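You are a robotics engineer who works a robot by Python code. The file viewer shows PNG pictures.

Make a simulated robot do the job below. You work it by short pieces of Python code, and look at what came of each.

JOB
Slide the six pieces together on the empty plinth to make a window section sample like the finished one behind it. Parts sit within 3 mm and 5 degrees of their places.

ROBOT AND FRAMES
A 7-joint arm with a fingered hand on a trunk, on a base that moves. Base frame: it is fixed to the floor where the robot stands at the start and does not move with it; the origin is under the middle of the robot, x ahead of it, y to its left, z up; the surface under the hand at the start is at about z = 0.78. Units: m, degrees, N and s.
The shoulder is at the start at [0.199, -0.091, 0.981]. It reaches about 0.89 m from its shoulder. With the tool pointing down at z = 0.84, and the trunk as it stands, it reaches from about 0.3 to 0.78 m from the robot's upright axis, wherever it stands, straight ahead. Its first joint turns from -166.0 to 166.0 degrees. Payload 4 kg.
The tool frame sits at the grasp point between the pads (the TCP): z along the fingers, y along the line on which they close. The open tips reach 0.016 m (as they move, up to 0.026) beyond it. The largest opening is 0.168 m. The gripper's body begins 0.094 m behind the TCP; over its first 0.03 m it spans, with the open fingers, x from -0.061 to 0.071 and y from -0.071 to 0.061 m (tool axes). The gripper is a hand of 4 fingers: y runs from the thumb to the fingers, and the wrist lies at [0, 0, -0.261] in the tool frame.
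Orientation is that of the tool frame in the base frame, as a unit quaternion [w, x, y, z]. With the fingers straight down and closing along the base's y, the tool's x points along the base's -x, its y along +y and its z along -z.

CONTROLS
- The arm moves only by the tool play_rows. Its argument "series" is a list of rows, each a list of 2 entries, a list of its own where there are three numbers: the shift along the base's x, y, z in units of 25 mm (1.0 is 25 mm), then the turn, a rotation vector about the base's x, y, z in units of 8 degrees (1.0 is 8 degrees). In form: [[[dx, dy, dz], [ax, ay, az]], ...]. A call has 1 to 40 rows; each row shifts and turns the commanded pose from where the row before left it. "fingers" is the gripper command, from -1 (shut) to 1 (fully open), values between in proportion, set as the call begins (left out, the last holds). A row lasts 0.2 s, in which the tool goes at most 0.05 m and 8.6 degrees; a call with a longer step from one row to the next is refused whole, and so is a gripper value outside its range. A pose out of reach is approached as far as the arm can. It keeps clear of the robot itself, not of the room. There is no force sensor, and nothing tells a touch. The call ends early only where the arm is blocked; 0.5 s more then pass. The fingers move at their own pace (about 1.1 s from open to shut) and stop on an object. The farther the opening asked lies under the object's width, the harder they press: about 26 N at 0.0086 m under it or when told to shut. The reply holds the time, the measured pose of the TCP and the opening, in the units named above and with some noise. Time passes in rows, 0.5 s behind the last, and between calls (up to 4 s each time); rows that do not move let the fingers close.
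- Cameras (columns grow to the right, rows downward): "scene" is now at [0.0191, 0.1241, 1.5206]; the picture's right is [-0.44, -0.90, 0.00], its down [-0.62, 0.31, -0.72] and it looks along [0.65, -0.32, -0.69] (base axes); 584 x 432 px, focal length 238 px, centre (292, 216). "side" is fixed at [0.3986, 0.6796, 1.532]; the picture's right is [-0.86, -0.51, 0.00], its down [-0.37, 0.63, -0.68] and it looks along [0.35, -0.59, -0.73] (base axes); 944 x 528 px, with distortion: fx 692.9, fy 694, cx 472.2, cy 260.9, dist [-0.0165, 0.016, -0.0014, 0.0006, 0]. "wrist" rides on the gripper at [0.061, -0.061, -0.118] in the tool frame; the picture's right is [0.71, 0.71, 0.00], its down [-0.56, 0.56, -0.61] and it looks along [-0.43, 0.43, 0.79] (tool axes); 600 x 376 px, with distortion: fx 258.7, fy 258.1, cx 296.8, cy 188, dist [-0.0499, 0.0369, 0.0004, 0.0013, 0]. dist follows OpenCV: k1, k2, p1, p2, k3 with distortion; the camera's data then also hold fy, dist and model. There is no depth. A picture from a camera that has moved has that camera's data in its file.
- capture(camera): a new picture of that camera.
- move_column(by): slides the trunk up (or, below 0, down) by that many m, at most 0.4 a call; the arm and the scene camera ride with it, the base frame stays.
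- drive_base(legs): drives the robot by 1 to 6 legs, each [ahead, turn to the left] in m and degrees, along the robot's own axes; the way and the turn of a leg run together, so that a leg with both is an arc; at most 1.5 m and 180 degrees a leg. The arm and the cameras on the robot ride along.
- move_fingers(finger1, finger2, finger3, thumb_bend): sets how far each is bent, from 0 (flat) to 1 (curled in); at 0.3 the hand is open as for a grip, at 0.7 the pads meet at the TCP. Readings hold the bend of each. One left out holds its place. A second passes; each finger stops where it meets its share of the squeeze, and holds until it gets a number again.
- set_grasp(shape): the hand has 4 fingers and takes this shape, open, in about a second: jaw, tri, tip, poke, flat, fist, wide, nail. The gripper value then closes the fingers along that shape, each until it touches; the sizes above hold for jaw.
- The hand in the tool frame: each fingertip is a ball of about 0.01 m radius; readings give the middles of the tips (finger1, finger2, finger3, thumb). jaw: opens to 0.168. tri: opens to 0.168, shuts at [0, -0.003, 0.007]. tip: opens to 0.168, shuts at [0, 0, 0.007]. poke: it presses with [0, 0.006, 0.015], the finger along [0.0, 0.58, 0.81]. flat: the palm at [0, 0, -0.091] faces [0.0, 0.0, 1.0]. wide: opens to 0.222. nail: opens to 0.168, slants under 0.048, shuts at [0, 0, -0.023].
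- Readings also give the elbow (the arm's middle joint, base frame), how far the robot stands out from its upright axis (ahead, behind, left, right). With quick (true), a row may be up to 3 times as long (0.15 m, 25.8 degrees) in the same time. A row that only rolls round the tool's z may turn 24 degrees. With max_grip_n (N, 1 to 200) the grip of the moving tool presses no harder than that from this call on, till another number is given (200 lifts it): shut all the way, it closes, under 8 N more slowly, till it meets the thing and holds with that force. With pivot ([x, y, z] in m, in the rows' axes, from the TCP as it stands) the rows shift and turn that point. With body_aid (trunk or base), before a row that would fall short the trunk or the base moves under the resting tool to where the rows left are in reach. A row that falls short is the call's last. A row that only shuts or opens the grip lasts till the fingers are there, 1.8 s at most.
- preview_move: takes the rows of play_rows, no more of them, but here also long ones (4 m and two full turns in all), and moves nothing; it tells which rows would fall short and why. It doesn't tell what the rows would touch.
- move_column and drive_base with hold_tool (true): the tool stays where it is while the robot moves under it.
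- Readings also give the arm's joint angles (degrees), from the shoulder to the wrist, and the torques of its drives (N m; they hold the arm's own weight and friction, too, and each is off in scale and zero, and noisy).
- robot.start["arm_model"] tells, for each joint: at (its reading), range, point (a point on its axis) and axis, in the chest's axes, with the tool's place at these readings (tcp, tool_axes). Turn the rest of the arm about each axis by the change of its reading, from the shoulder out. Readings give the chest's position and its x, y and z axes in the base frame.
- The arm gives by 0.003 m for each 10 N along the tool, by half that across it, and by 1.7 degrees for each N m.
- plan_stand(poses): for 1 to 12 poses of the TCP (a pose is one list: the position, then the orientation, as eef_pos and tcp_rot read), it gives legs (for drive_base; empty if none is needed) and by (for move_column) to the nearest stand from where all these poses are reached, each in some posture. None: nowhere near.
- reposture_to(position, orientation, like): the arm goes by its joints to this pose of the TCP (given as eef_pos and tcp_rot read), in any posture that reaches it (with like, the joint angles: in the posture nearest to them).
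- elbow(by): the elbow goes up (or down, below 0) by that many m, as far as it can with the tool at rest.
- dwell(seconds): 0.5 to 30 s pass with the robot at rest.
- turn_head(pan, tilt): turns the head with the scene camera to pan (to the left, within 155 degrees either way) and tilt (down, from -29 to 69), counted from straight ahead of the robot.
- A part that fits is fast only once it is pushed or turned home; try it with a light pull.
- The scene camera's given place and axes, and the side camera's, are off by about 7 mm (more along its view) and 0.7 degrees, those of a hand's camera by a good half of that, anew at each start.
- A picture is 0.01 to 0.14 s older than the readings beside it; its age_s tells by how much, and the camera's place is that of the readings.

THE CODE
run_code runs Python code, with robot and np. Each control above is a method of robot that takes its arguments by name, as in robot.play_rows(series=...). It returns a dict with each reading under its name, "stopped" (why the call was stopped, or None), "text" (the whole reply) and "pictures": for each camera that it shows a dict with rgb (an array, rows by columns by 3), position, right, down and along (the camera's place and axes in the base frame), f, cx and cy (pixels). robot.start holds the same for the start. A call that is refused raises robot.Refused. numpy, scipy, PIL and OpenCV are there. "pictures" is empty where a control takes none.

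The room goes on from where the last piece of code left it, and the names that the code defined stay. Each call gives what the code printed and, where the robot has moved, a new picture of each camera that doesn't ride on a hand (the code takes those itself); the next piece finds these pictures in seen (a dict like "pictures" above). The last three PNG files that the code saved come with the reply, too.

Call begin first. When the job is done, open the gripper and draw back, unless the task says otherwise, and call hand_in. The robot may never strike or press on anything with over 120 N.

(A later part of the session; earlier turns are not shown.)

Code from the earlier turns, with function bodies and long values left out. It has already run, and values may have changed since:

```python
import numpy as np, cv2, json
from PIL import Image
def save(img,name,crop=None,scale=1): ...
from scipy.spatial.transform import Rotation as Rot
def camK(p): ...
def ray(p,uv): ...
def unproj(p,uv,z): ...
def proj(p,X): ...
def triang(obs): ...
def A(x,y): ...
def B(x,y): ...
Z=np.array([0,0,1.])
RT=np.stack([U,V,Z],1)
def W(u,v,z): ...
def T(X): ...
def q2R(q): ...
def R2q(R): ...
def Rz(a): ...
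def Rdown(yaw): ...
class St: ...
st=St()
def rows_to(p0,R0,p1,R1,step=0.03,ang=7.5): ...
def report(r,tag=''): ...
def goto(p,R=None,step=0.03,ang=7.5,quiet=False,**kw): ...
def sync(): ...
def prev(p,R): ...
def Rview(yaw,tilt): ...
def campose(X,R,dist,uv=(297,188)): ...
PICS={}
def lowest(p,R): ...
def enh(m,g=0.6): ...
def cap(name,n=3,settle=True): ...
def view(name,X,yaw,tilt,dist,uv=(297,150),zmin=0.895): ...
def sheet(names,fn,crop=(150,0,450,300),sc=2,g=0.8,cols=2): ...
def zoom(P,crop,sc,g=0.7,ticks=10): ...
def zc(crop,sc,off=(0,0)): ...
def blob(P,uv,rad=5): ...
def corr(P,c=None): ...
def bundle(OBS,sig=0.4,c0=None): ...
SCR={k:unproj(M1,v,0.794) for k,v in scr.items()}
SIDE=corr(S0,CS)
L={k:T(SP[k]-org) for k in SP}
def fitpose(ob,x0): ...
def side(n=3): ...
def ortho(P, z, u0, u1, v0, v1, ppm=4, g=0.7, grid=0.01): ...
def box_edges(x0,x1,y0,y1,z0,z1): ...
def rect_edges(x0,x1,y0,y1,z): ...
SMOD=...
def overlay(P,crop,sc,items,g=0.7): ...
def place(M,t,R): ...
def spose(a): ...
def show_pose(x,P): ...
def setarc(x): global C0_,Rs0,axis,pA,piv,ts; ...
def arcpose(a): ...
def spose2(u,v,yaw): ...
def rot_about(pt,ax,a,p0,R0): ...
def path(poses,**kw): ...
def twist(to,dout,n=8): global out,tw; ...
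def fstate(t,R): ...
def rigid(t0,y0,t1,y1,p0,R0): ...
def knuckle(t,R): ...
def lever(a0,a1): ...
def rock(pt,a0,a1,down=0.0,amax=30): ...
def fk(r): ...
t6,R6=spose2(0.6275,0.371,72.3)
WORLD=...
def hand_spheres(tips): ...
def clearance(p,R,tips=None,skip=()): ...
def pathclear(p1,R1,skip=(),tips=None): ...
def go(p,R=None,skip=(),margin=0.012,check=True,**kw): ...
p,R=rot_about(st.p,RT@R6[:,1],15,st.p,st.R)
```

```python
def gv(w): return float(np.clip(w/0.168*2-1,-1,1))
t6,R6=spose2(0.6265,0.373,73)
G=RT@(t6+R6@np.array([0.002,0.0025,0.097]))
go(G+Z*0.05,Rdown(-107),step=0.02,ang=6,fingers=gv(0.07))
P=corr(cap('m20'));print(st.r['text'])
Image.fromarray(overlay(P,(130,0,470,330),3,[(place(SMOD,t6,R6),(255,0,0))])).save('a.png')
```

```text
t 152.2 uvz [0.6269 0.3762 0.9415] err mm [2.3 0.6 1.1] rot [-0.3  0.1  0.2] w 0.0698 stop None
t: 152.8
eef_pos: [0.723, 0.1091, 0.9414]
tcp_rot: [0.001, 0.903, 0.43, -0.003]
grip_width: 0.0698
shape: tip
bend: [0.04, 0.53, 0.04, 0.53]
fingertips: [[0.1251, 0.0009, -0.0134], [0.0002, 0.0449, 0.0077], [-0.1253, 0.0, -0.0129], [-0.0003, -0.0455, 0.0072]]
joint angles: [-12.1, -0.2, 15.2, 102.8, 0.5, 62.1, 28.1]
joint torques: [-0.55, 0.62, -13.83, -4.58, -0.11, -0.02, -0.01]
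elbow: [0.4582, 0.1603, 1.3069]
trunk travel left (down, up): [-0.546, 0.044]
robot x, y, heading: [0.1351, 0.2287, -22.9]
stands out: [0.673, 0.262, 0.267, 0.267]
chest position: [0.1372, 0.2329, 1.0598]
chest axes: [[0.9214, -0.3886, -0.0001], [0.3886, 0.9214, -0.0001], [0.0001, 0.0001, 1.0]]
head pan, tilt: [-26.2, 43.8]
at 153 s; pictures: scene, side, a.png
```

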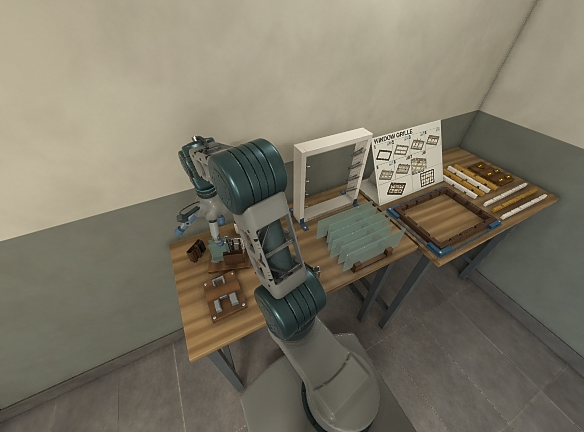

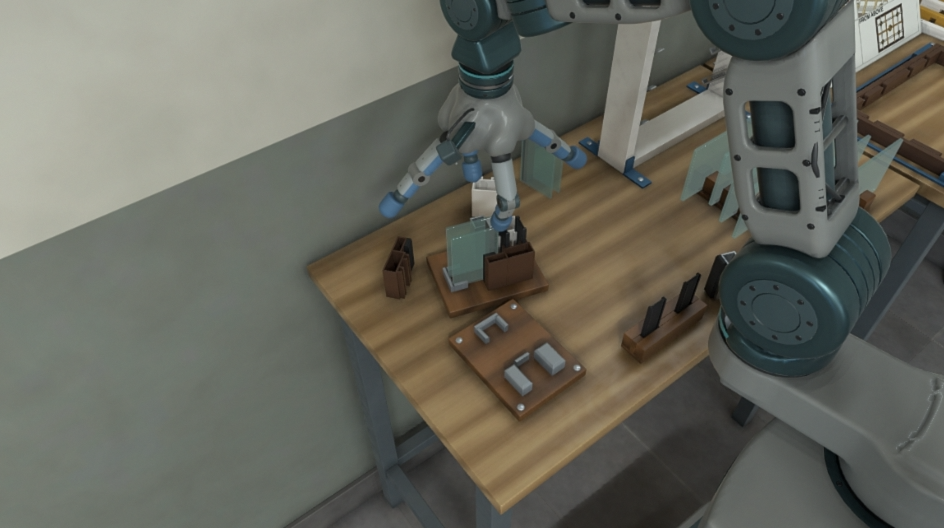

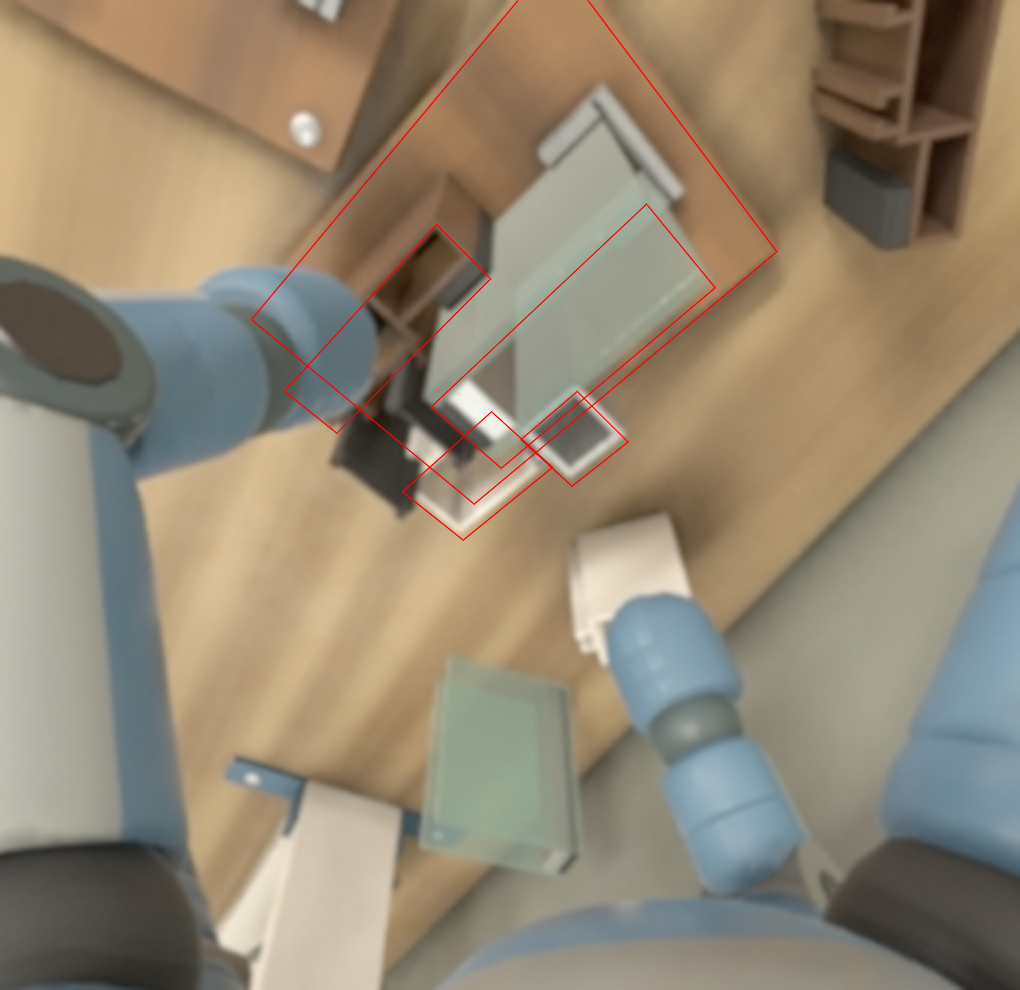

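```python
def meas(): return np.array(st.r['eef_pos']),q2R(st.r['tcp_rot'])
def fine(p,R=None,tol=0.0006,rtol=0.35,n=4,quiet=False,gain=0.8):
    # close the loop on the measured pose; st.p/st.R remain the commanded pose
    for i in range(n+1):
        st.r=robot.dwell(seconds=0.5);pm,Rm=meas();e=p-pm
        er=np.zeros(3) if R is None else Rot.from_matrix(R@Rm.T).as_rotvec()
        if (np.linalg.norm(e)<tol and np.degrees(np.linalg.norm(er))<rtol) or i==n: break
        assert np.linalg.norm(e)<0.008,e
        goto(st.p+e*gain,Rot.from_rotvec(er*gain).as_matrix()@st.R,quiet=True)
    if not quiet: print('fine',i,'res mm',np.round(T(-e)*1e3,2),'deg',np.round(T(-np.degrees(er)),2),'cmd-meas',np.round(T(st.p-pm)*1e3,1))
def grip(w=None,n=None,rows=1):
    kw={} if n is None else {'max_grip_n':n}
    st.r=robot.play_rows(series=[[[0,0,0],[0,0,0]]]*rows,fingers=-1.0 if w is None else gv(w),**kw);print('grip',st.r['grip_width'],st.r['bend'],st.r['fingertips'][1],st.r['fingertips'][3])
t6,R6=spose2(0.6245,0.3738,73);Rg=Rdown(-107)
G=RT@(t6+R6@np.array([0.002,0.0025,0.0965]))
grip(0.046)
go(G+Z*0.025,Rg,step=0.01,margin=0.005);fine(G+Z*0.025,Rg)
goto(st.p-Z*0.025,step=0.005);fine(G,Rg,n=2)
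print(st.r['joint torques'])
grip(None,25,rows=3)
goto(st.p+Z*0.010,step=0.002);P=corr(cap('m21'));print(st.r['joint torques'],st.r['grip_width'])
Image.fromarray(overlay(P,(130,0,470,330),3,[(place(SMOD,t6+[0,0,0.009],R6),(255,0,0))])).save('a.png')
```

```text
grip 0.0425 [0.08, 0.67, 0.07, 0.6] [0.0004, 0.0202, 0.0021] [0.0006, -0.0241, 0.003]
 t 154.9 uvz [0.6238 0.3771 0.9146] err mm [ 1.1  0.6 -0.3] rot [-0.4  0.1  0.3] w 0.0474 stop None
fine 4 res mm [ 1.05  0.7  -1.9 ] deg [-0.34  0.31  0.48] cmd-meas [-1.3 -1.7  1.4]
 t 160.7 uvz [0.623  0.3776 0.8898] err mm [0.6 2.1 0.4] rot [-0.2 -0.1  0.6] w 0.0474 stop None
fine 2 res mm [ 1.19 -0.43 -0.1 ] deg [ 0.08 -0.08 -0.19] cmd-meas [-1.  -1.1 -0.4]
[-0.56, 0.58, -14.18, -4.41, -0.09, -0.02, 0.0]
grip 0.0237 [0.26, 0.67, 0.27, 0.64] [0.0009, 0.0157, 0.0054] [-0.0001, -0.0197, 0.0052]
 t 168.6 uvz [0.6233 0.3778 0.8998] err mm [0.4 2.9 0.4] rot [-0.2 -0.2  0.5] w 0.0237 stop None
[-0.6, 0.78, -15.58, -5.05, -0.13, 0.06, 0.0] 0.0237
at 169 s; pictures: scene, side, a.png
```

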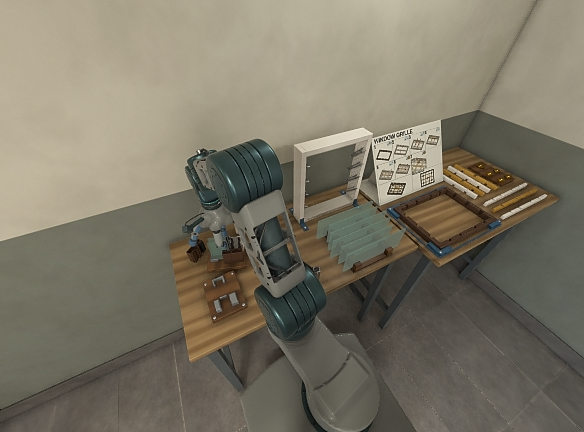

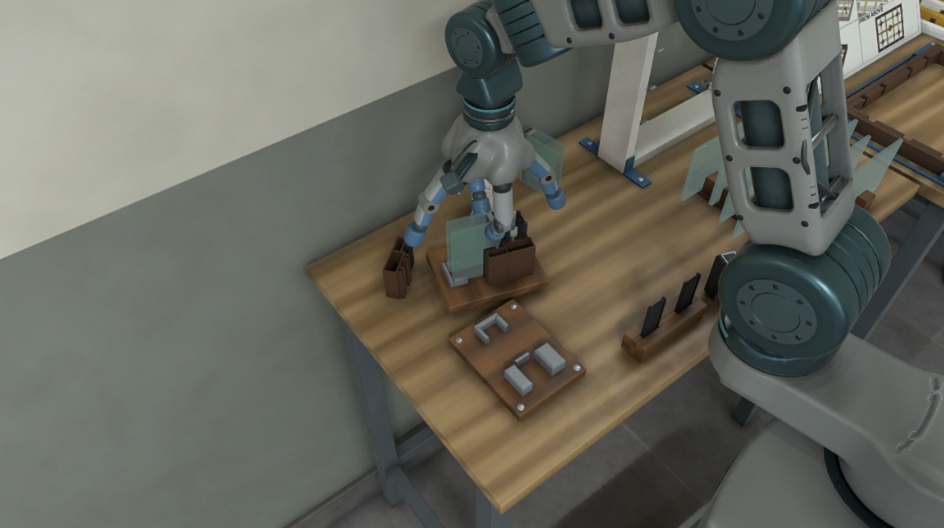

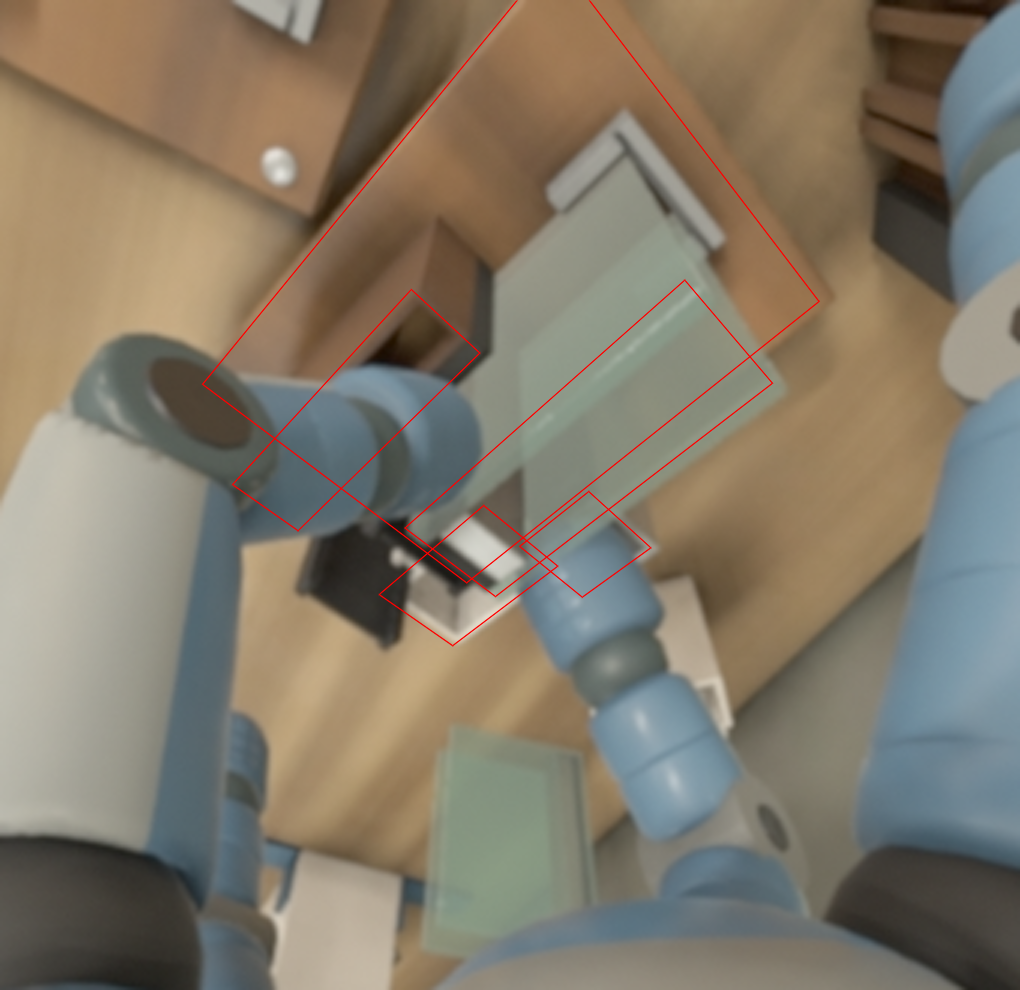

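```python
print(st.r['text'])
goto(st.p+Z*0.008,step=0.002)
pA=st.p.copy();RA=st.R.copy();tA=t6.copy()
tO=np.array([0.5419,0.1828,0.7934]);yO=-0.7
mid=np.array([0.60,0.285,0.7934])
def foot(t,y): return np.array([t[:2]+(Rz(y)@L[k])[:2] for k in('plNR','plNL','plFL','plFR')]).round(3).tolist()
print(foot(mid,60),foot(tO,yO))
ps=[rigid(tA,73,tA+(mid-tA)*g,73-13*g,pA,RA) for g in np.linspace(0,1,13)[1:]]+[rigid(tA,73,mid+(tO-mid)*g,60+(yO-60)*g,pA,RA) for g in np.linspace(0,1,25)[1:]]
print(min((min((v,k) for k,v in clearance(p,R,skip=('sample',)).items())) for p,R in ps));print(prev(*ps[-1]))
path(ps);P=corr(cap('m22'));print(st.r['grip_width'])
Image.fromarray(overlay(P,(130,0,470,330),3,[(place(SMOD,tO+[0,0,0.017],Rz(yO)),(255,0,0))])).save('a.png')
```

```text
t: 169.2
eef_pos: [0.7195, 0.1109, 0.8998]
tcp_rot: [0.0, 0.905, 0.426, 0.001]
grip_width: 0.0237
shape: tip
bend: [0.26, 0.67, 0.27, 0.64]
fingertips: [[0.0971, -0.0004, 0.0045], [0.0009, 0.0157, 0.0054], [-0.0972, -0.0003, 0.0047], [-0.0001, -0.0197, 0.0052]]
joint angles: [-12.1, 0.1, 18.1, 107.7, -0.3, 54.0, 28.9]
joint torques: [-0.6, 0.78, -15.58, -5.05, -0.13, 0.06, 0.0]
elbow: [0.4702, 0.1565, 1.2988]
trunk travel left (down, up): [-0.546, 0.044]
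robot x, y, heading: [0.1351, 0.2287, -22.9]
stands out: [0.653, 0.262, 0.267, 0.267]
chest position: [0.1374, 0.2329, 1.0598]
chest axes: [[0.9214, -0.3886, -0.0003], [0.3886, 0.9214, -0.0001], [0.0003, 0.0, 1.0]]
head pan, tilt: [-26.2, 43.8]
 t 170.4 uvz [0.6236 0.3758 0.9082] err mm [0.7 0.8 0.8] rot [-0.2 -0.2  0.4] w 0.0237 stop None
[[0.611, 0.195], [0.516, 0.25], [0.589, 0.375], [0.684, 0.32]] [[0.469, 0.129], [0.47, 0.239], [0.615, 0.237], [0.614, 0.127]]
(np.float64(0.02282247273693636), 'holder')
every row is in reach
fingertips at the last pose, as now bent (base frame): [[0.663, -0.074, 0.903], [0.566, -0.05, 0.903], [0.484, 0.003, 0.903], [0.581, -0.017, 0.903]]
 t 178.0 uvz [0.5413 0.1858 0.9088] err mm [-1.2  1.1  1.4] rot [-0.1  0.1  0.6] w 0.0237 stop None
0.0237
at 179 s; pictures: scene, side, a.png
```

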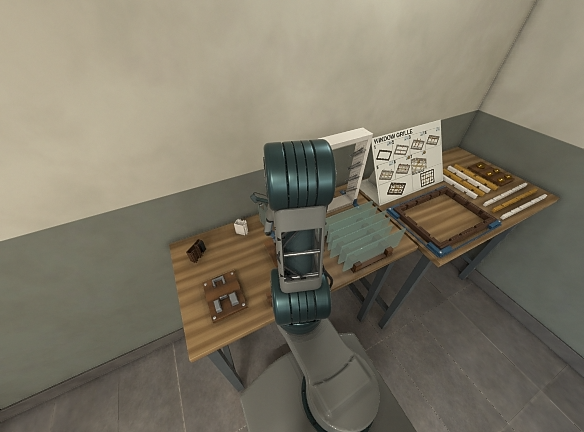

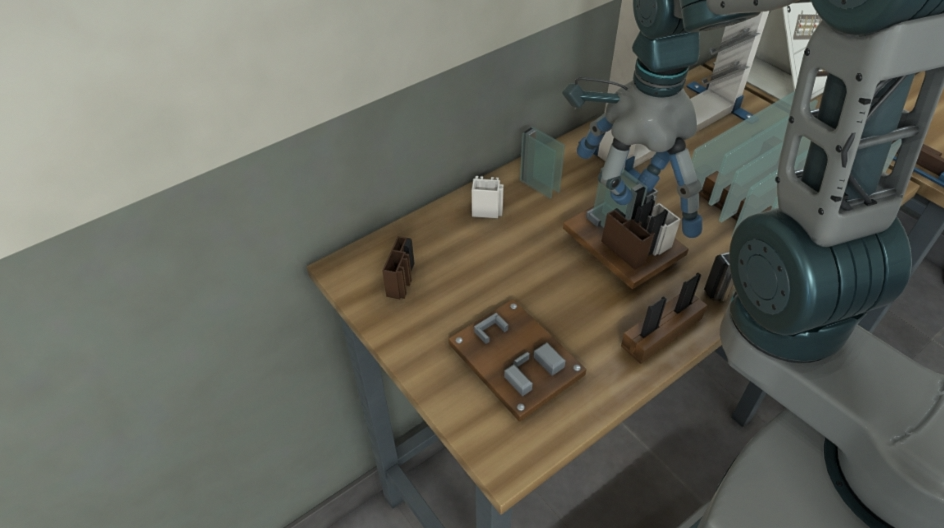

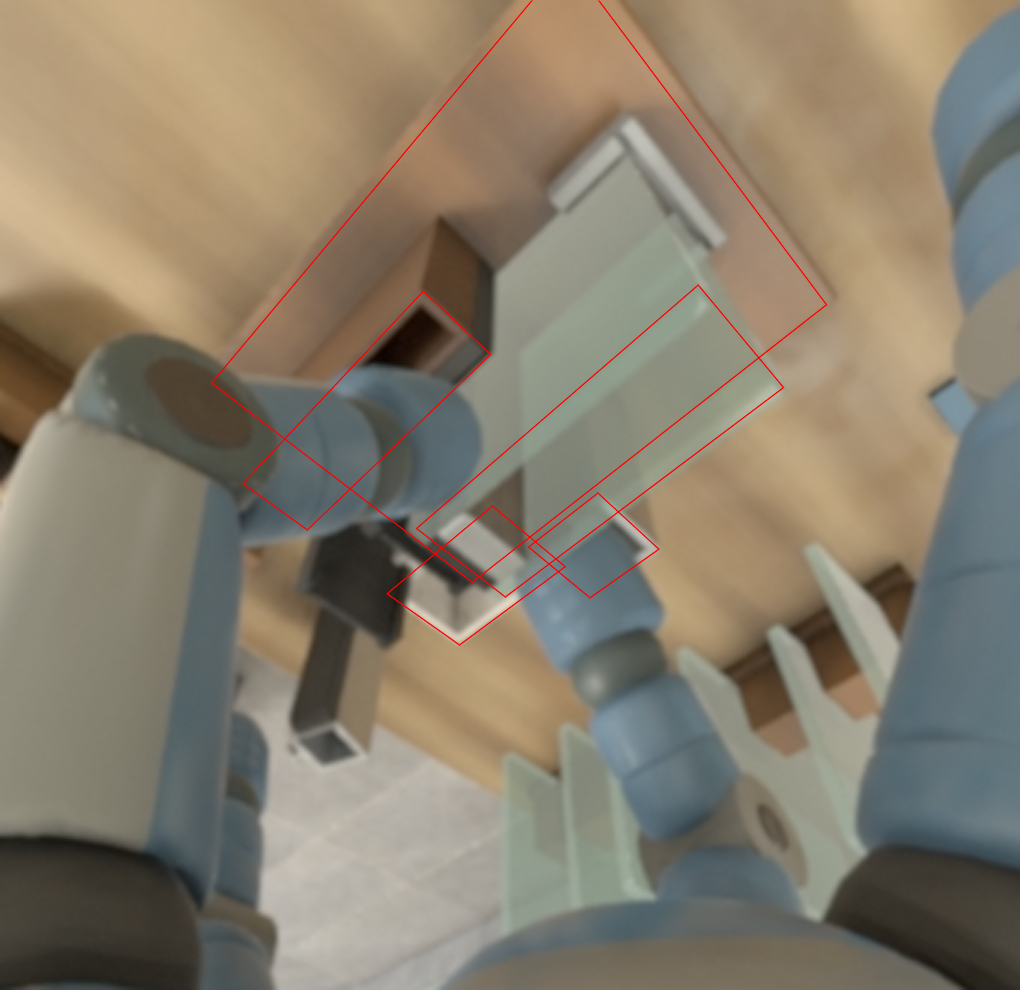

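```python
goto(st.p-Z*0.020,step=0.002);print(st.r['joint torques'])
grip(0.046,rows=4)
goto(st.p+Z*0.02,step=0.004);print(st.r['fingertips'],st.r['grip_width'])
goto(st.p+Z*0.07,step=0.015)
WORLD['sample']=(0.5419,0.1828,0.0725,0.055,0,0.892)
go(W(0.5,0.33,1.0),Rdown(-90))
SN=side();cr=(550,140,760,370)
Image.fromarray(np.hstack([zoom(SIDE,cr,4),zoom(SN,cr,4)])).save('a.png')
```

```text
t 181.0 uvz [0.5425 0.1864 0.8892] err mm [-0.   1.7  1.8] rot [-0.2  0.2  0.6] w 0.024 stop None
[-1.31, 0.39, -10.79, -4.78, -0.16, -0.08, 0.02]
grip 0.0461 [0.05, 0.59, 0.05, 0.59] [0.0001, 0.0319, 0.0069] [-0.0002, -0.0322, 0.0068]
 t 183.9 uvz [0.5425 0.1863 0.9085] err mm [0.  1.6 1.1] rot [-0.2  0.2  0.6] w 0.0461 stop None
[[0.1241, -0.0003, -0.0132], [0.0001, 0.0319, 0.0069], [-0.1239, 0.0006, -0.0128], [-0.0002, -0.0322, 0.0068]] 0.0461
 t 185.4 uvz [0.5404 0.186  0.9776] err mm [-2.1  1.3  0.2] rot [-0.2  0.2  0.6] w 0.0461 stop None
 t 188.7 uvz [0.4983 0.3312 1.0011] err mm [-1.7  1.2  1.1] rot [ 0.  -0.2  0.5] w 0.0461 stop None
at 189 s; pictures: scene, side, a.png
```

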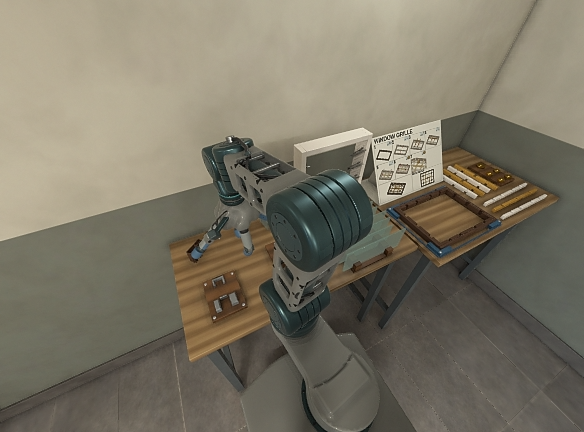

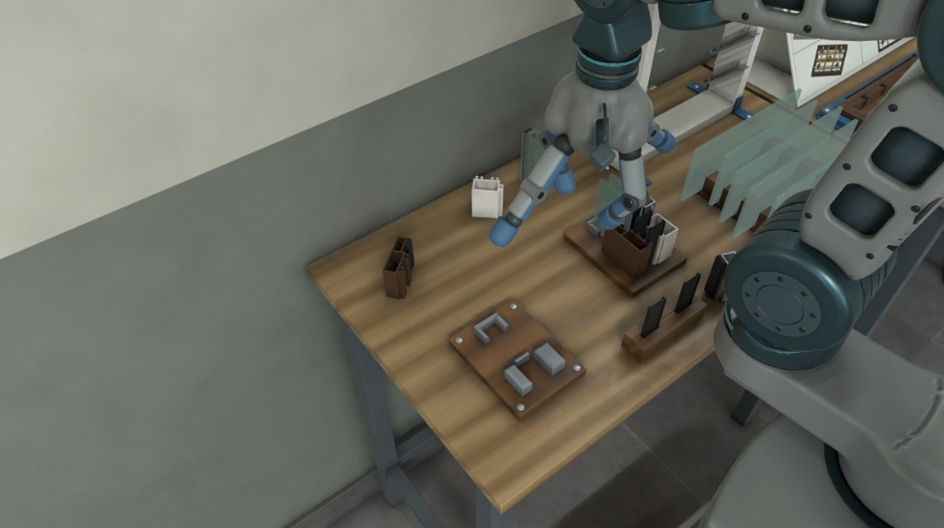

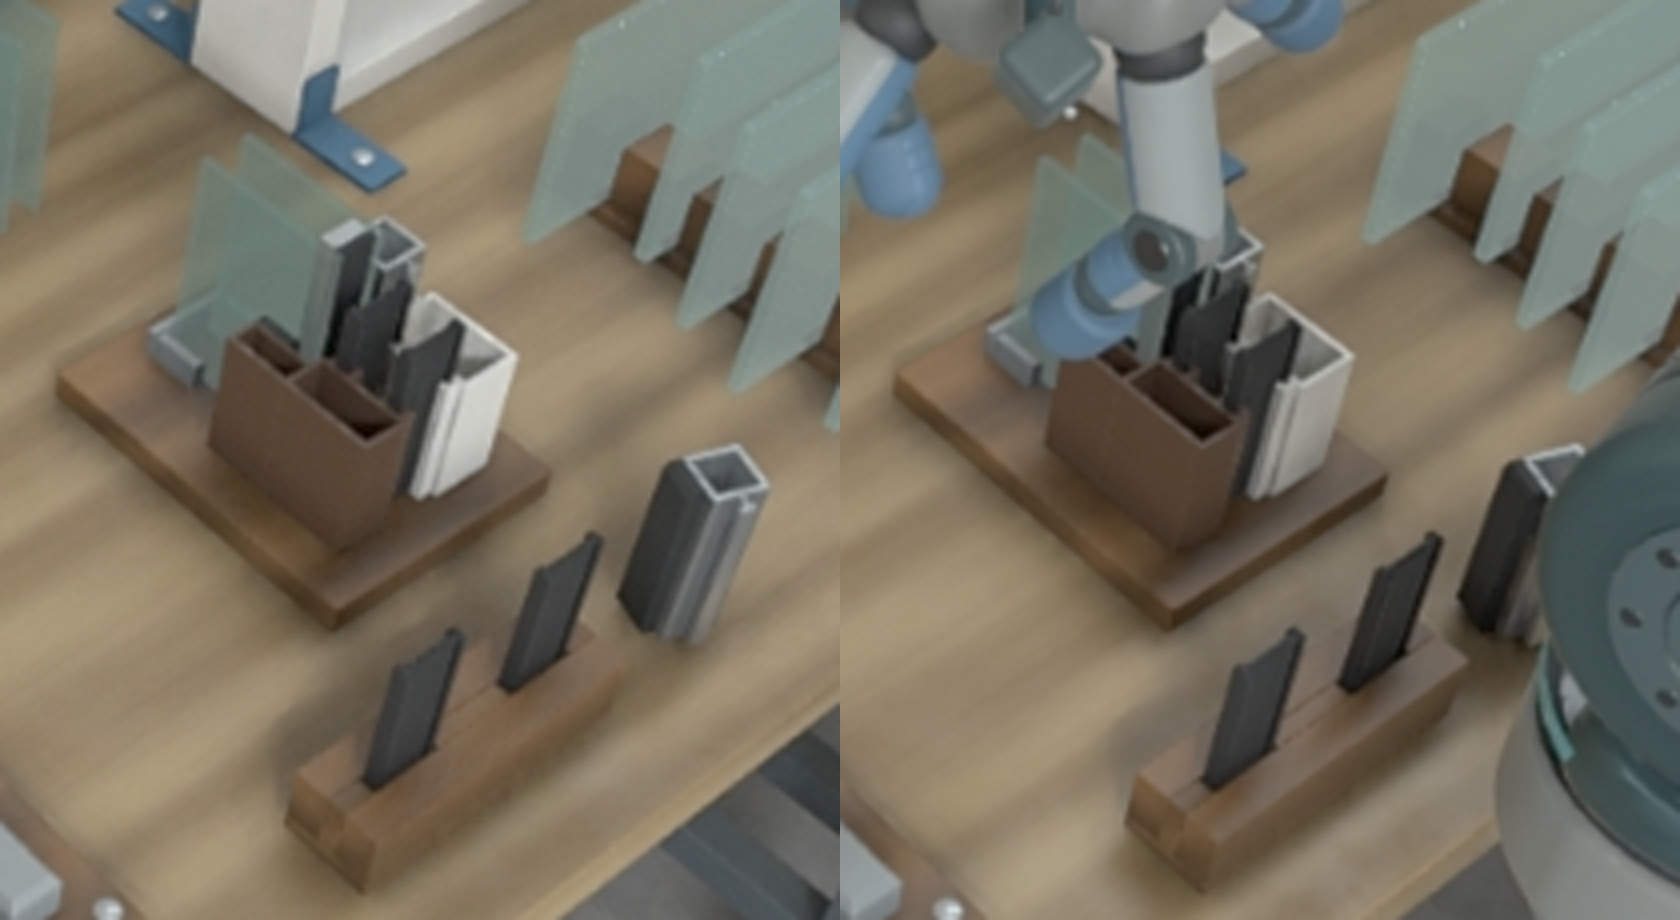

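```python
go(W(0.47,0.43,0.95),Rdown(-90))
def lg(tag):
    pm,Rm=meas();print(tag,'cmd',np.round(T(st.p-p00)*1e3,2),'meas',np.round(T(pm-p00)*1e3,2),'rot',np.round(T(Rot.from_matrix(Rm@st.R.T).as_rotvec(degrees=True)),2),st.r['joint angles'],st.r['chest position'])
p00=st.p.copy()
for i in range(3): st.r=robot.dwell(seconds=0.5);lg('rest')
for ax in range(3):
    for d in(1,1,1,-1,-1,-1):
        e=np.zeros(3);e[ax]=d*0.0007
        goto(st.p+RT@e,quiet=True);st.r=robot.dwell(seconds=0.5);lg('step')
```

```text
t 189.9 uvz [0.4689 0.4317 0.9512] err mm [-1.1  1.7  1.2] rot [-0.  -0.3  0.4] w 0.0461 stop None
rest cmd [0. 0. 0.] meas [-0.94  1.5   1.2 ] rot [ 0.03 -0.16  0.38] [-22.2, -3.7, -13.9, 134.2, 0.2, 59.5, 24.9] [0.1372, 0.233, 1.0598]
rest cmd [0. 0. 0.] meas [-0.9   1.41  1.3 ] rot [ 0.03 -0.16  0.38] [-22.2, -3.7, -13.9, 134.1, 0.2, 59.5, 24.9] [0.1372, 0.233, 1.0598]
rest cmd [0. 0. 0.] meas [-0.94  1.5   1.3 ] rot [ 0.03 -0.16  0.38] [-22.2, -3.7, -13.9, 134.1, 0.2, 59.5, 24.9] [0.1372, 0.233, 1.0598]
step cmd [0.7 0.  0. ] meas [-1.15 -0.1  -1.3 ] rot [ 0.03 -0.16  0.38] [-22.1, -3.7, -13.7, 134.0, 0.2, 59.5, 24.8] [0.1372, 0.233, 1.0598]
step cmd [1.4 0.  0. ] meas [-0.05  3.28 -0.3 ] rot [ 0.03 -0.16  0.38] [-22.2, -3.7, -13.5, 133.9, 0.2, 59.4, 24.9] [0.1372, 0.233, 1.0598]
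step cmd [2.1 0.  0. ] meas [-0.04  0.9  -1.2 ] rot [ 0.03 -0.16  0.38] [-22.1, -3.7, -13.3, 133.7, 0.2, 59.4, 24.8] [0.1372, 0.233, 1.0598]
step cmd [1.4 0.  0. ] meas [-0.04  0.9  -1.2 ] rot [ 0.03 -0.16  0.38] [-22.1, -3.7, -13.3, 133.7, 0.2, 59.4, 24.8] [0.1372, 0.233, 1.0598]
step cmd [0.7 0.  0. ] meas [-1.75  0.31  0.4 ] rot [ 0.03 -0.16  0.38] [-22.2, -3.7, -13.7, 133.9, 0.2, 59.6, 24.8] [0.1372, 0.233, 1.0598]
step cmd [0. 0. 0.] meas [-1.75  0.31  0.4 ] rot [ 0.03 -0.16  0.38] [-22.2, -3.7, -13.7, 133.9, 0.2, 59.6, 24.8] [0.1372, 0.233, 1.0598]
step cmd [-0.   0.7  0. ] meas [-0.85  2.08  0.1 ] rot [ 0.03 -0.16  0.38] [-22.3, -3.7, -13.7, 133.9, 0.2, 59.6, 25.0] [0.1371, 0.233, 1.0598]
step cmd [-0.   1.4  0. ] meas [-1.81  2.55  1.4 ] rot [ 0.03 -0.16  0.38] [-22.4, -3.7, -13.6, 133.9, 0.2, 59.5, 25.0] [0.1372, 0.233, 1.0598]
step cmd [-0.   2.1  0. ] meas [-0.9   3.25 -0.3 ] rot [ 0.03 -0.16  0.38] [-22.5, -3.7, -13.4, 133.7, 0.2, 59.5, 25.1] [0.1372, 0.233, 1.0598]
step cmd [-0.   1.4  0. ] meas [-1.14  3.04  0.3 ] rot [ 0.03 -0.16  0.38] [-22.4, -3.7, -13.6, 133.8, 0.2, 59.5, 25.0] [0.1372, 0.233, 1.0598]
step cmd [-0.   0.7  0. ] meas [-2.36  2.32  0.4 ] rot [ 0.03 -0.16  0.38] [-22.3, -3.7, -13.7, 134.0, 0.2, 59.5, 25.0] [0.1372, 0.233, 1.0598]
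step cmd [0. 0. 0.] meas [-2.4   2.42  0.4 ] rot [ 0.03 -0.16  0.38] [-22.3, -3.7, -13.7, 134.0, 0.2, 59.5, 25.0] [0.1372, 0.233, 1.0598]
step cmd [0.  0.  0.7] meas [-1.11 -0.19  0.9 ] rot [ 0.03 -0.16  0.38] [-22.1, -3.7, -13.8, 133.9, 0.2, 59.7, 24.8] [0.1372, 0.233, 1.0598]
step cmd [0.  0.  1.4] meas [-1.97  0.86  2.2 ] rot [ 0.03 -0.16  0.38] [-22.2, -3.7, -13.9, 133.8, 0.2, 59.9, 24.8] [0.1372, 0.233, 1.0598]
step cmd [0.  0.  2.1] meas [-1.97  0.86  2.1 ] rot [ 0.03 -0.16  0.38] [-22.2, -3.7, -13.9, 133.8, 0.2, 59.9, 24.8] [0.1372, 0.233, 1.0598]
step cmd [0.  0.  1.4] meas [-1.97  0.86  2.1 ] rot [ 0.03 -0.16  0.38] [-22.2, -3.7, -13.9, 133.8, 0.2, 59.9, 24.8] [0.1372, 0.233, 1.0598]
step cmd [0.  0.  0.7] meas [-0.58  0.89  0.7 ] rot [ 0.03 -0.16  0.38] [-22.2, -3.7, -13.8, 133.9, 0.2, 59.7, 24.8] [0.1372, 0.233, 1.0598]
step cmd [0. 0. 0.] meas [-0.58  0.89  0.8 ] rot [ 0.03 -0.16  0.38] [-22.2, -3.7, -13.8, 133.9, 0.2, 59.7, 24.8] [0.1372, 0.233, 1.0598]
at 208 s; pictures: scene, side
```

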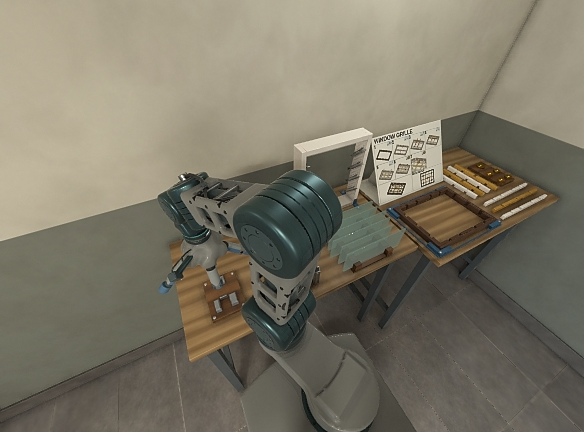

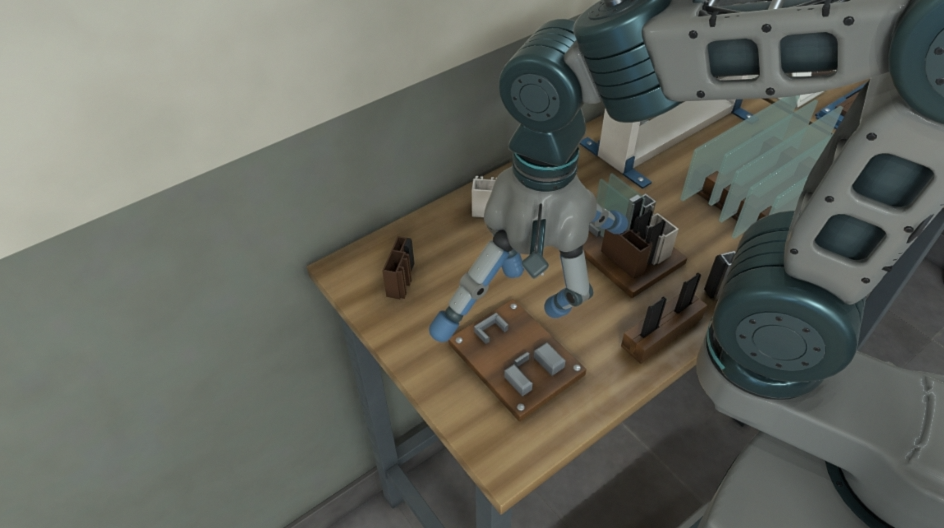

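```python
go(W(0.47,0.43,0.90),Rdown(-90),fingers=1.0)
def scr_uv(P):
    return np.array([blob(P,proj(corr(P),SCR[k])[0],5) for k in('NR','NL','FR','FL')])
p00=st.p.copy();rec=[]
def lg2():
    P=cap('tmp',n=2);pm,Rm=meas();uv=scr_uv(P)
    f=fk(st.r)[-1];sp=T(unproj(corr(P),uv,0.794))
    rec.append(np.r_[T(st.p-p00),T(pm-p00),T(P['position']-p00),f-T(p00),sp.mean(0)[:2]]*1e3)
lg2()
for ax in range(3):
    for d in(1,1,1,-1,-1,-1):
        e=np.zeros(3);e[ax]=d*0.0007
        goto(st.p+RT@e,quiet=True);lg2()
rec=np.array(rec);r2=rec.copy();r2[:,3:6]-=rec[:,:3];r2[:,6:9]-=rec[:,:3];r2[:,9:12]-=rec[:,:3];print(r2.mean(0));r2[:,3:]-=r2[:,3:].mean(0)
print('cmd | eef-cmd | cam-cmd | fk-cmd | screws');print(np.round(r2,2));print(r2.std(0))
save(PICS['tmp']['rgb'],'a.png',None,2)
```

```text
t 209.2 uvz [0.4675 0.4308 0.9016] err mm [-2.5  0.8  1.6] rot [ 0.  -0.2  0.4] w 0.1645 stop None
[  0.3316   0.3316   0.3316  -0.9901   1.4815   0.4105 -62.1772  61.7321 118.2158  -1.5373   0.4929  -0.6777 489.2991 431.1954]
cmd | eef-cmd | cam-cmd | fk-cmd | screws
[[ 0.    0.    0.   -1.26 -0.73  1.29 -0.88  0.48  1.78 -0.44 -0.17  0.07 -0.1   0.37]
 [ 0.7   0.    0.   -0.12 -1.27  0.99 -0.01 -1.25  0.58  0.41 -0.68  0.49  0.26 -0.91]
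 [ 1.4   0.    0.   -0.22  0.16 -0.91 -0.22  0.46  0.58 -0.59  0.43  0.07  0.27 -0.24]
 [ 2.1   0.    0.    0.23 -0.01 -0.11 -0.68  0.67 -0.52  0.01 -0.21  0.06 -0.15  0.28]
 [ 1.4   0.    0.    0.9   0.08 -0.21 -0.02  0.76 -0.52  0.71 -0.21  0.06 -0.17  0.37]
 [ 0.7   0.    0.   -0.48 -0.66 -0.01  0.46  0.24 -0.92  0.39 -0.23  0.07  0.36  0.73]
 [ 0.    0.    0.   -0.63  0.61 -0.51 -1.16  0.36 -0.22 -0.57  0.55 -0.34 -0.86 -0.13]
 [-0.    0.7   0.   -0.63 -0.09 -0.51 -1.16 -0.34 -0.22 -0.57 -0.15 -0.34 -0.86 -0.12]
 [-0.    1.4   0.   -0.05  0.96 -0.41  0.38 -0.83 -0.72 -0.02  0.2  -0.35  0.3  -0.79]
 [-0.    2.1   0.   -0.05  0.26 -0.41  0.38 -1.53 -0.72 -0.02 -0.5  -0.35  0.29 -0.77]
 [-0.    1.4   0.   -0.05  0.96 -0.41  0.38 -0.83 -0.72 -0.02  0.2  -0.35  0.3  -0.77]
 [-0.    0.7   0.   -0.05  1.66 -0.41  0.38 -0.13 -0.72 -0.02  0.9  -0.35  0.31 -0.78]
 [ 0.    0.    0.    0.2   0.19  0.69 -0.67  1.54  1.18 -0.47  0.6   0.49 -0.42  0.94]
 [ 0.    0.    0.7   0.2   0.19 -0.01 -0.67  1.54  0.38 -0.47  0.6  -0.21 -0.46  0.95]
 [ 0.    0.    1.4   1.    0.09  0.79  1.51  0.71 -0.02  1.    0.52  0.33  0.88  0.47]
 [ 0.    0.    2.1  -0.73 -1.49  1.39  0.66 -1.16  0.08  0.3  -0.59  0.05  0.39 -0.43]
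 [ 0.    0.    1.4   0.56 -0.42 -0.71  0.83 -0.   -0.32  0.2  -0.64 -0.08  0.24  0.74]
 [ 0.    0.    0.7   0.56 -0.42 -0.01  0.83 -0.    0.38  0.2  -0.64  0.62  0.24  0.73]
 [ 0.    0.    0.    0.63 -0.07 -0.51 -0.3  -0.68  0.58 -0.02  0.03  0.07 -0.82 -0.62]]
[0.6165 0.6165 0.6165 0.5686 0.7377 0.6696 0.7202 0.8631 0.708  0.4364 0.4834 0.3048 0.4738 0.6436]
at 228 s; pictures: scene, side, a.png
```

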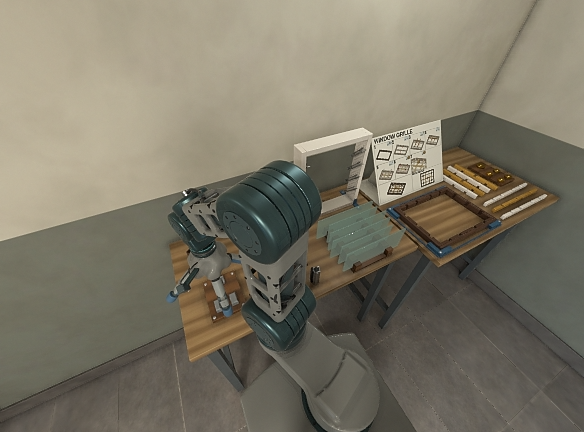

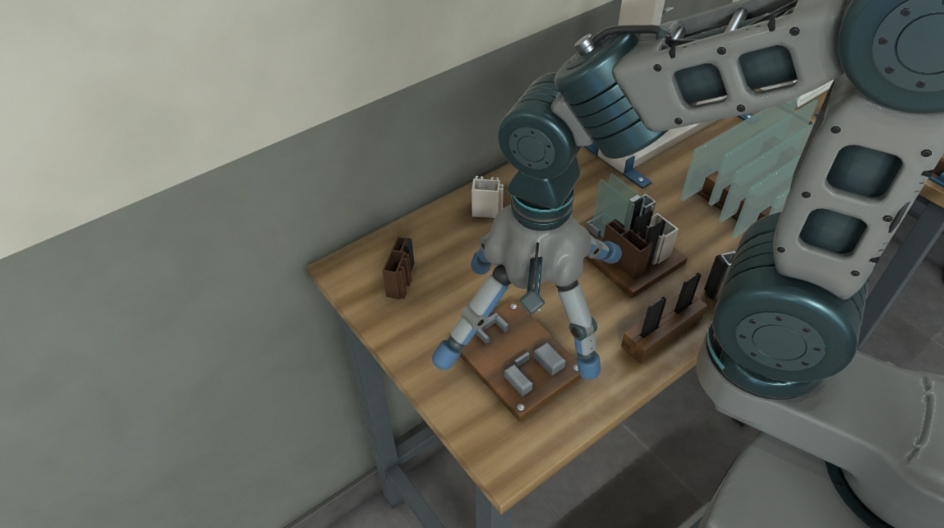

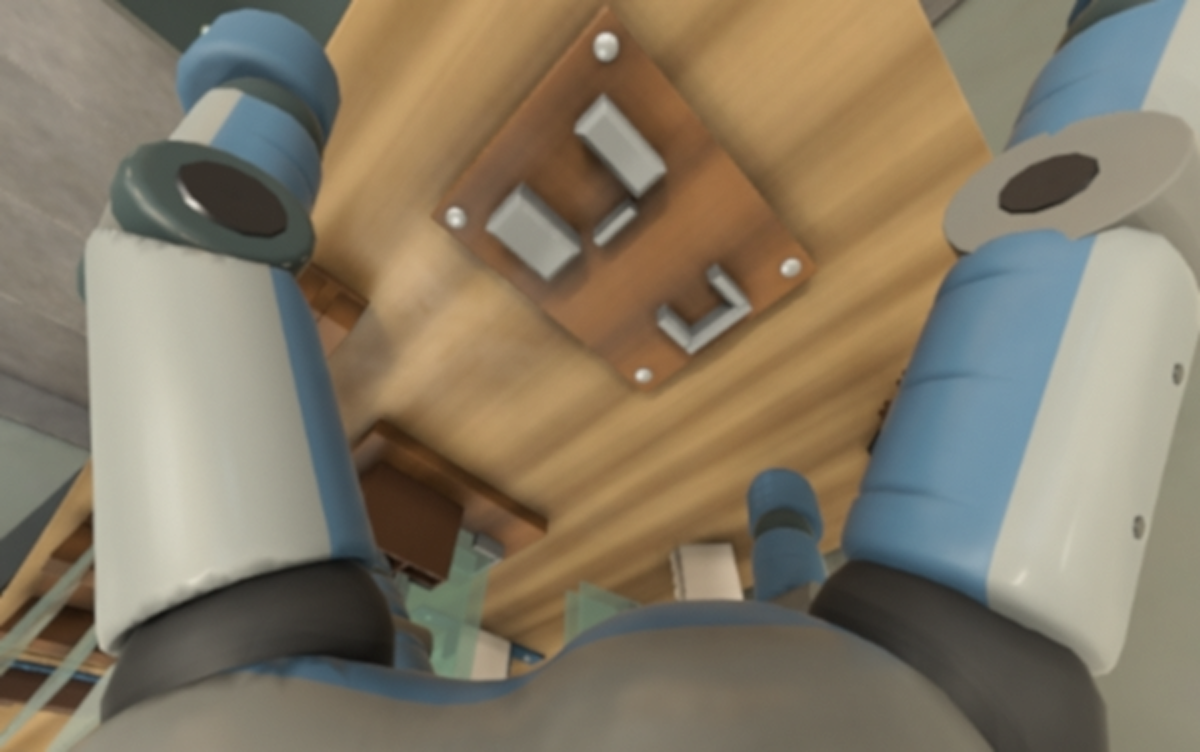

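```python
S1=corr(PICS['s1'])
Image.fromarray(np.hstack([ortho(S1,0.8503,0.478,0.562,0.138,0.228,10,0.55),ortho(S1,0.869,0.478,0.562,0.138,0.228,10,0.55)])).save('a.png')
M1=corr(PICS['m1'])
Image.fromarray(ortho(M1,0.808,0.41,0.57,0.37,0.495,7,0.8)).save('b.png')
```

```text
at 228 s; pictures: a.png, b.png
```

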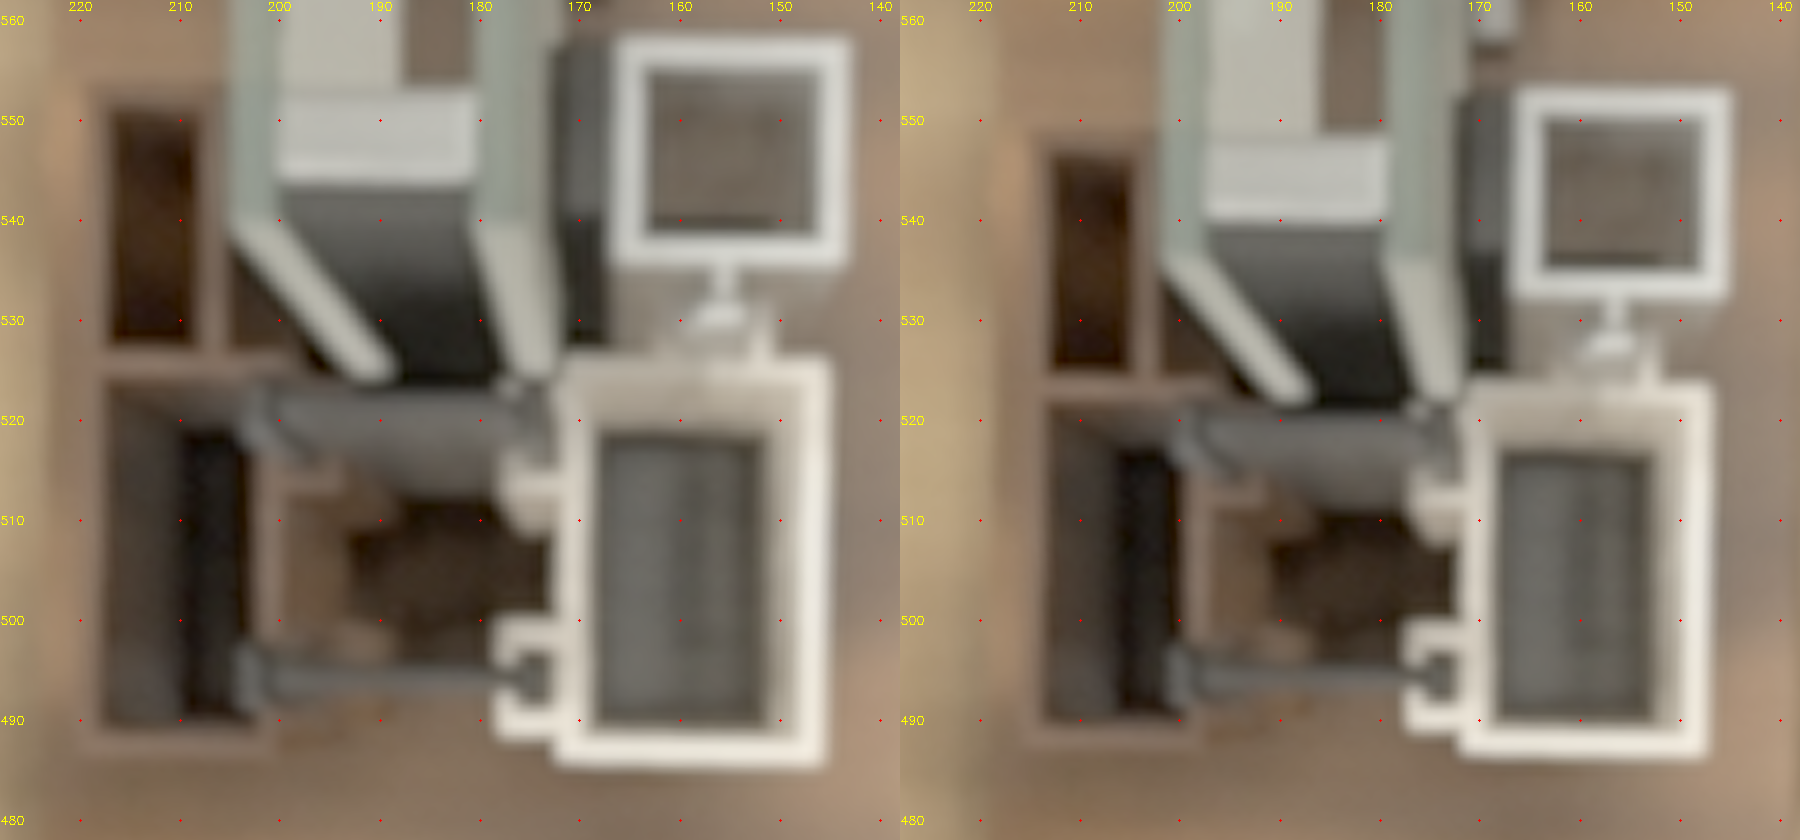

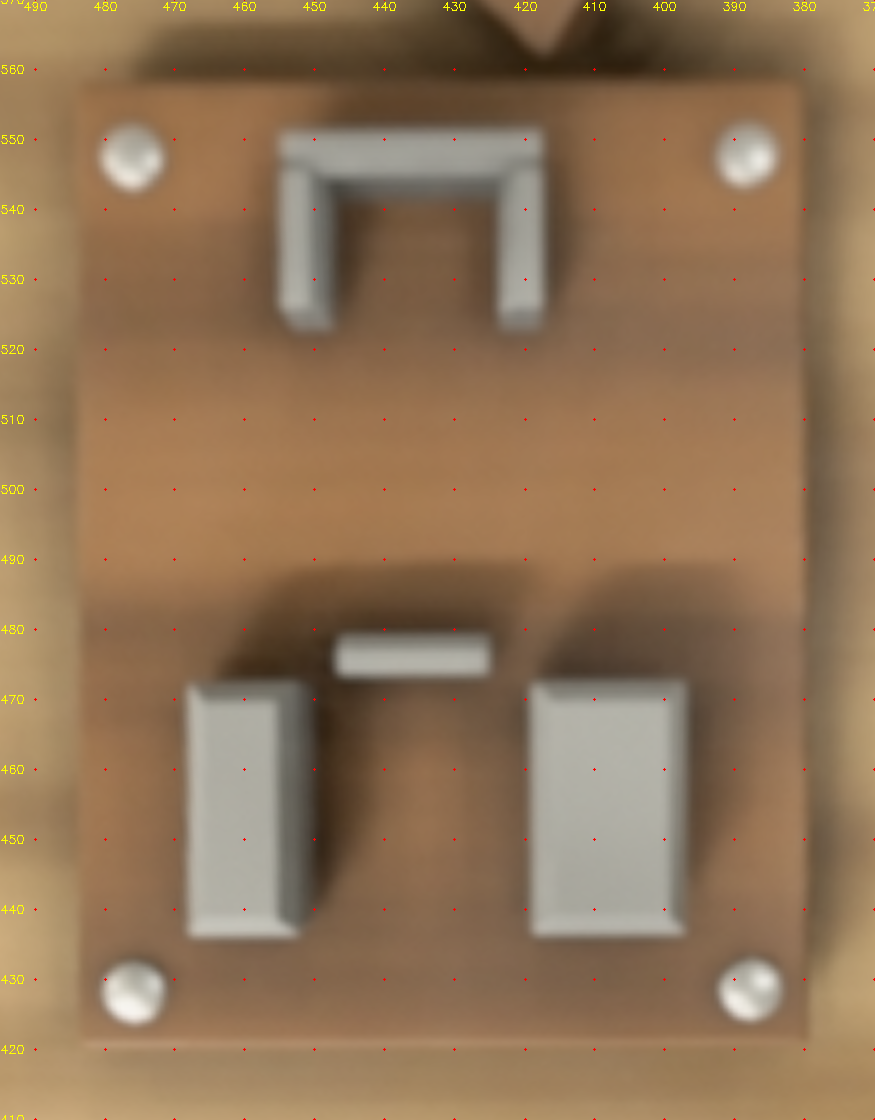

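```python
st.r=robot.set_grasp(shape='wide');st.r=robot.dwell(seconds=1);print(st.r['fingertips'])
def safe_to(p,R,margin=0.012,skip=(),zs=None,step=0.03,yawvia=None):
    # rise, traverse, descend; each leg checked
    for zsafe in ([zs] if zs else [0,0.93,0.96,1.0,1.04]):
        a=st.p.copy();a[2]=max(a[2],zsafe);b=np.array(p,float);b[2]=max(b[2],zsafe)
        sp,sR=st.p.copy(),st.R.copy();ok=True
        legs=[(a,sR),(b,R),(np.array(p,float),R)]
        for q,Rq in legs:
            if np.linalg.norm(q-st.p)>1e-6 or not np.allclose(Rq,st.R):
                c=pathclear(q,Rq,skip);ok&=c[0]>=(margin if (q is not b) else max(margin,0.02))
                if not ok: break
            st.p,st.R=q.copy(),Rq.copy()
        st.p,st.R=sp,sR
        if ok: break
    if not ok: raise RuntimeError('no safe path %s'%(c,))
    for q,Rq in legs:
        if np.linalg.norm(q-st.p)>1e-6 or not np.allclose(Rq,st.R): go(q,Rq,skip=skip,margin=min(margin,0.02)-1e-4,quiet=True,step=step)
def view(name,X,yaw,tilt,dist,uv=(297,130)):
    R=Rview(yaw,tilt)
    while True:
        p=campose(X,R,dist,uv)
        if min(clearance(p,R).values())>=0.015: break
        dist+=0.005
    safe_to(p,R);P=cap(name);print(name,'dist %.3f'%dist,st.r['joint angles']);return P
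XP=W(0.485,0.4327,0.80)
view('p1',XP,-135,15,0.15,(297,140));view('p2',XP,-135,-12,0.15,(297,160));view('p3',XP,-45,-10,0.15,(297,160));view('p4',XP,-45,20,0.16,(297,125));view('p5',XP,45,10,0.15,(297,140))
sheet(['p1','p2','p3','p4','p5','tmp'],'a.png',cols=3)
```

```text
[[0.1214, -0.0001, -0.0118], [-0.0005, 0.1217, -0.0119], [-0.1221, 0.0, -0.0114], [0.0009, -0.1221, -0.0115]]
p1 dist 0.175 [-17.7, 13.5, 6.0, 145.6, -16.4, 26.3, 55.9]
p2 dist 0.160 [-34.7, 3.5, 16.5, 134.3, 12.8, 34.6, 68.1]
p3 dist 0.155 [-9.1, -32.1, 8.9, 146.6, 7.0, 16.7, -7.2]
p4 dist 0.170 [4.4, -30.0, 31.8, 107.7, -15.8, 57.5, -8.5]
p5 dist 0.155 [13.9, -66.3, 26.9, 116.3, 8.7, 44.3, -89.2]
at 256 s; pictures: scene, side, a.png
```

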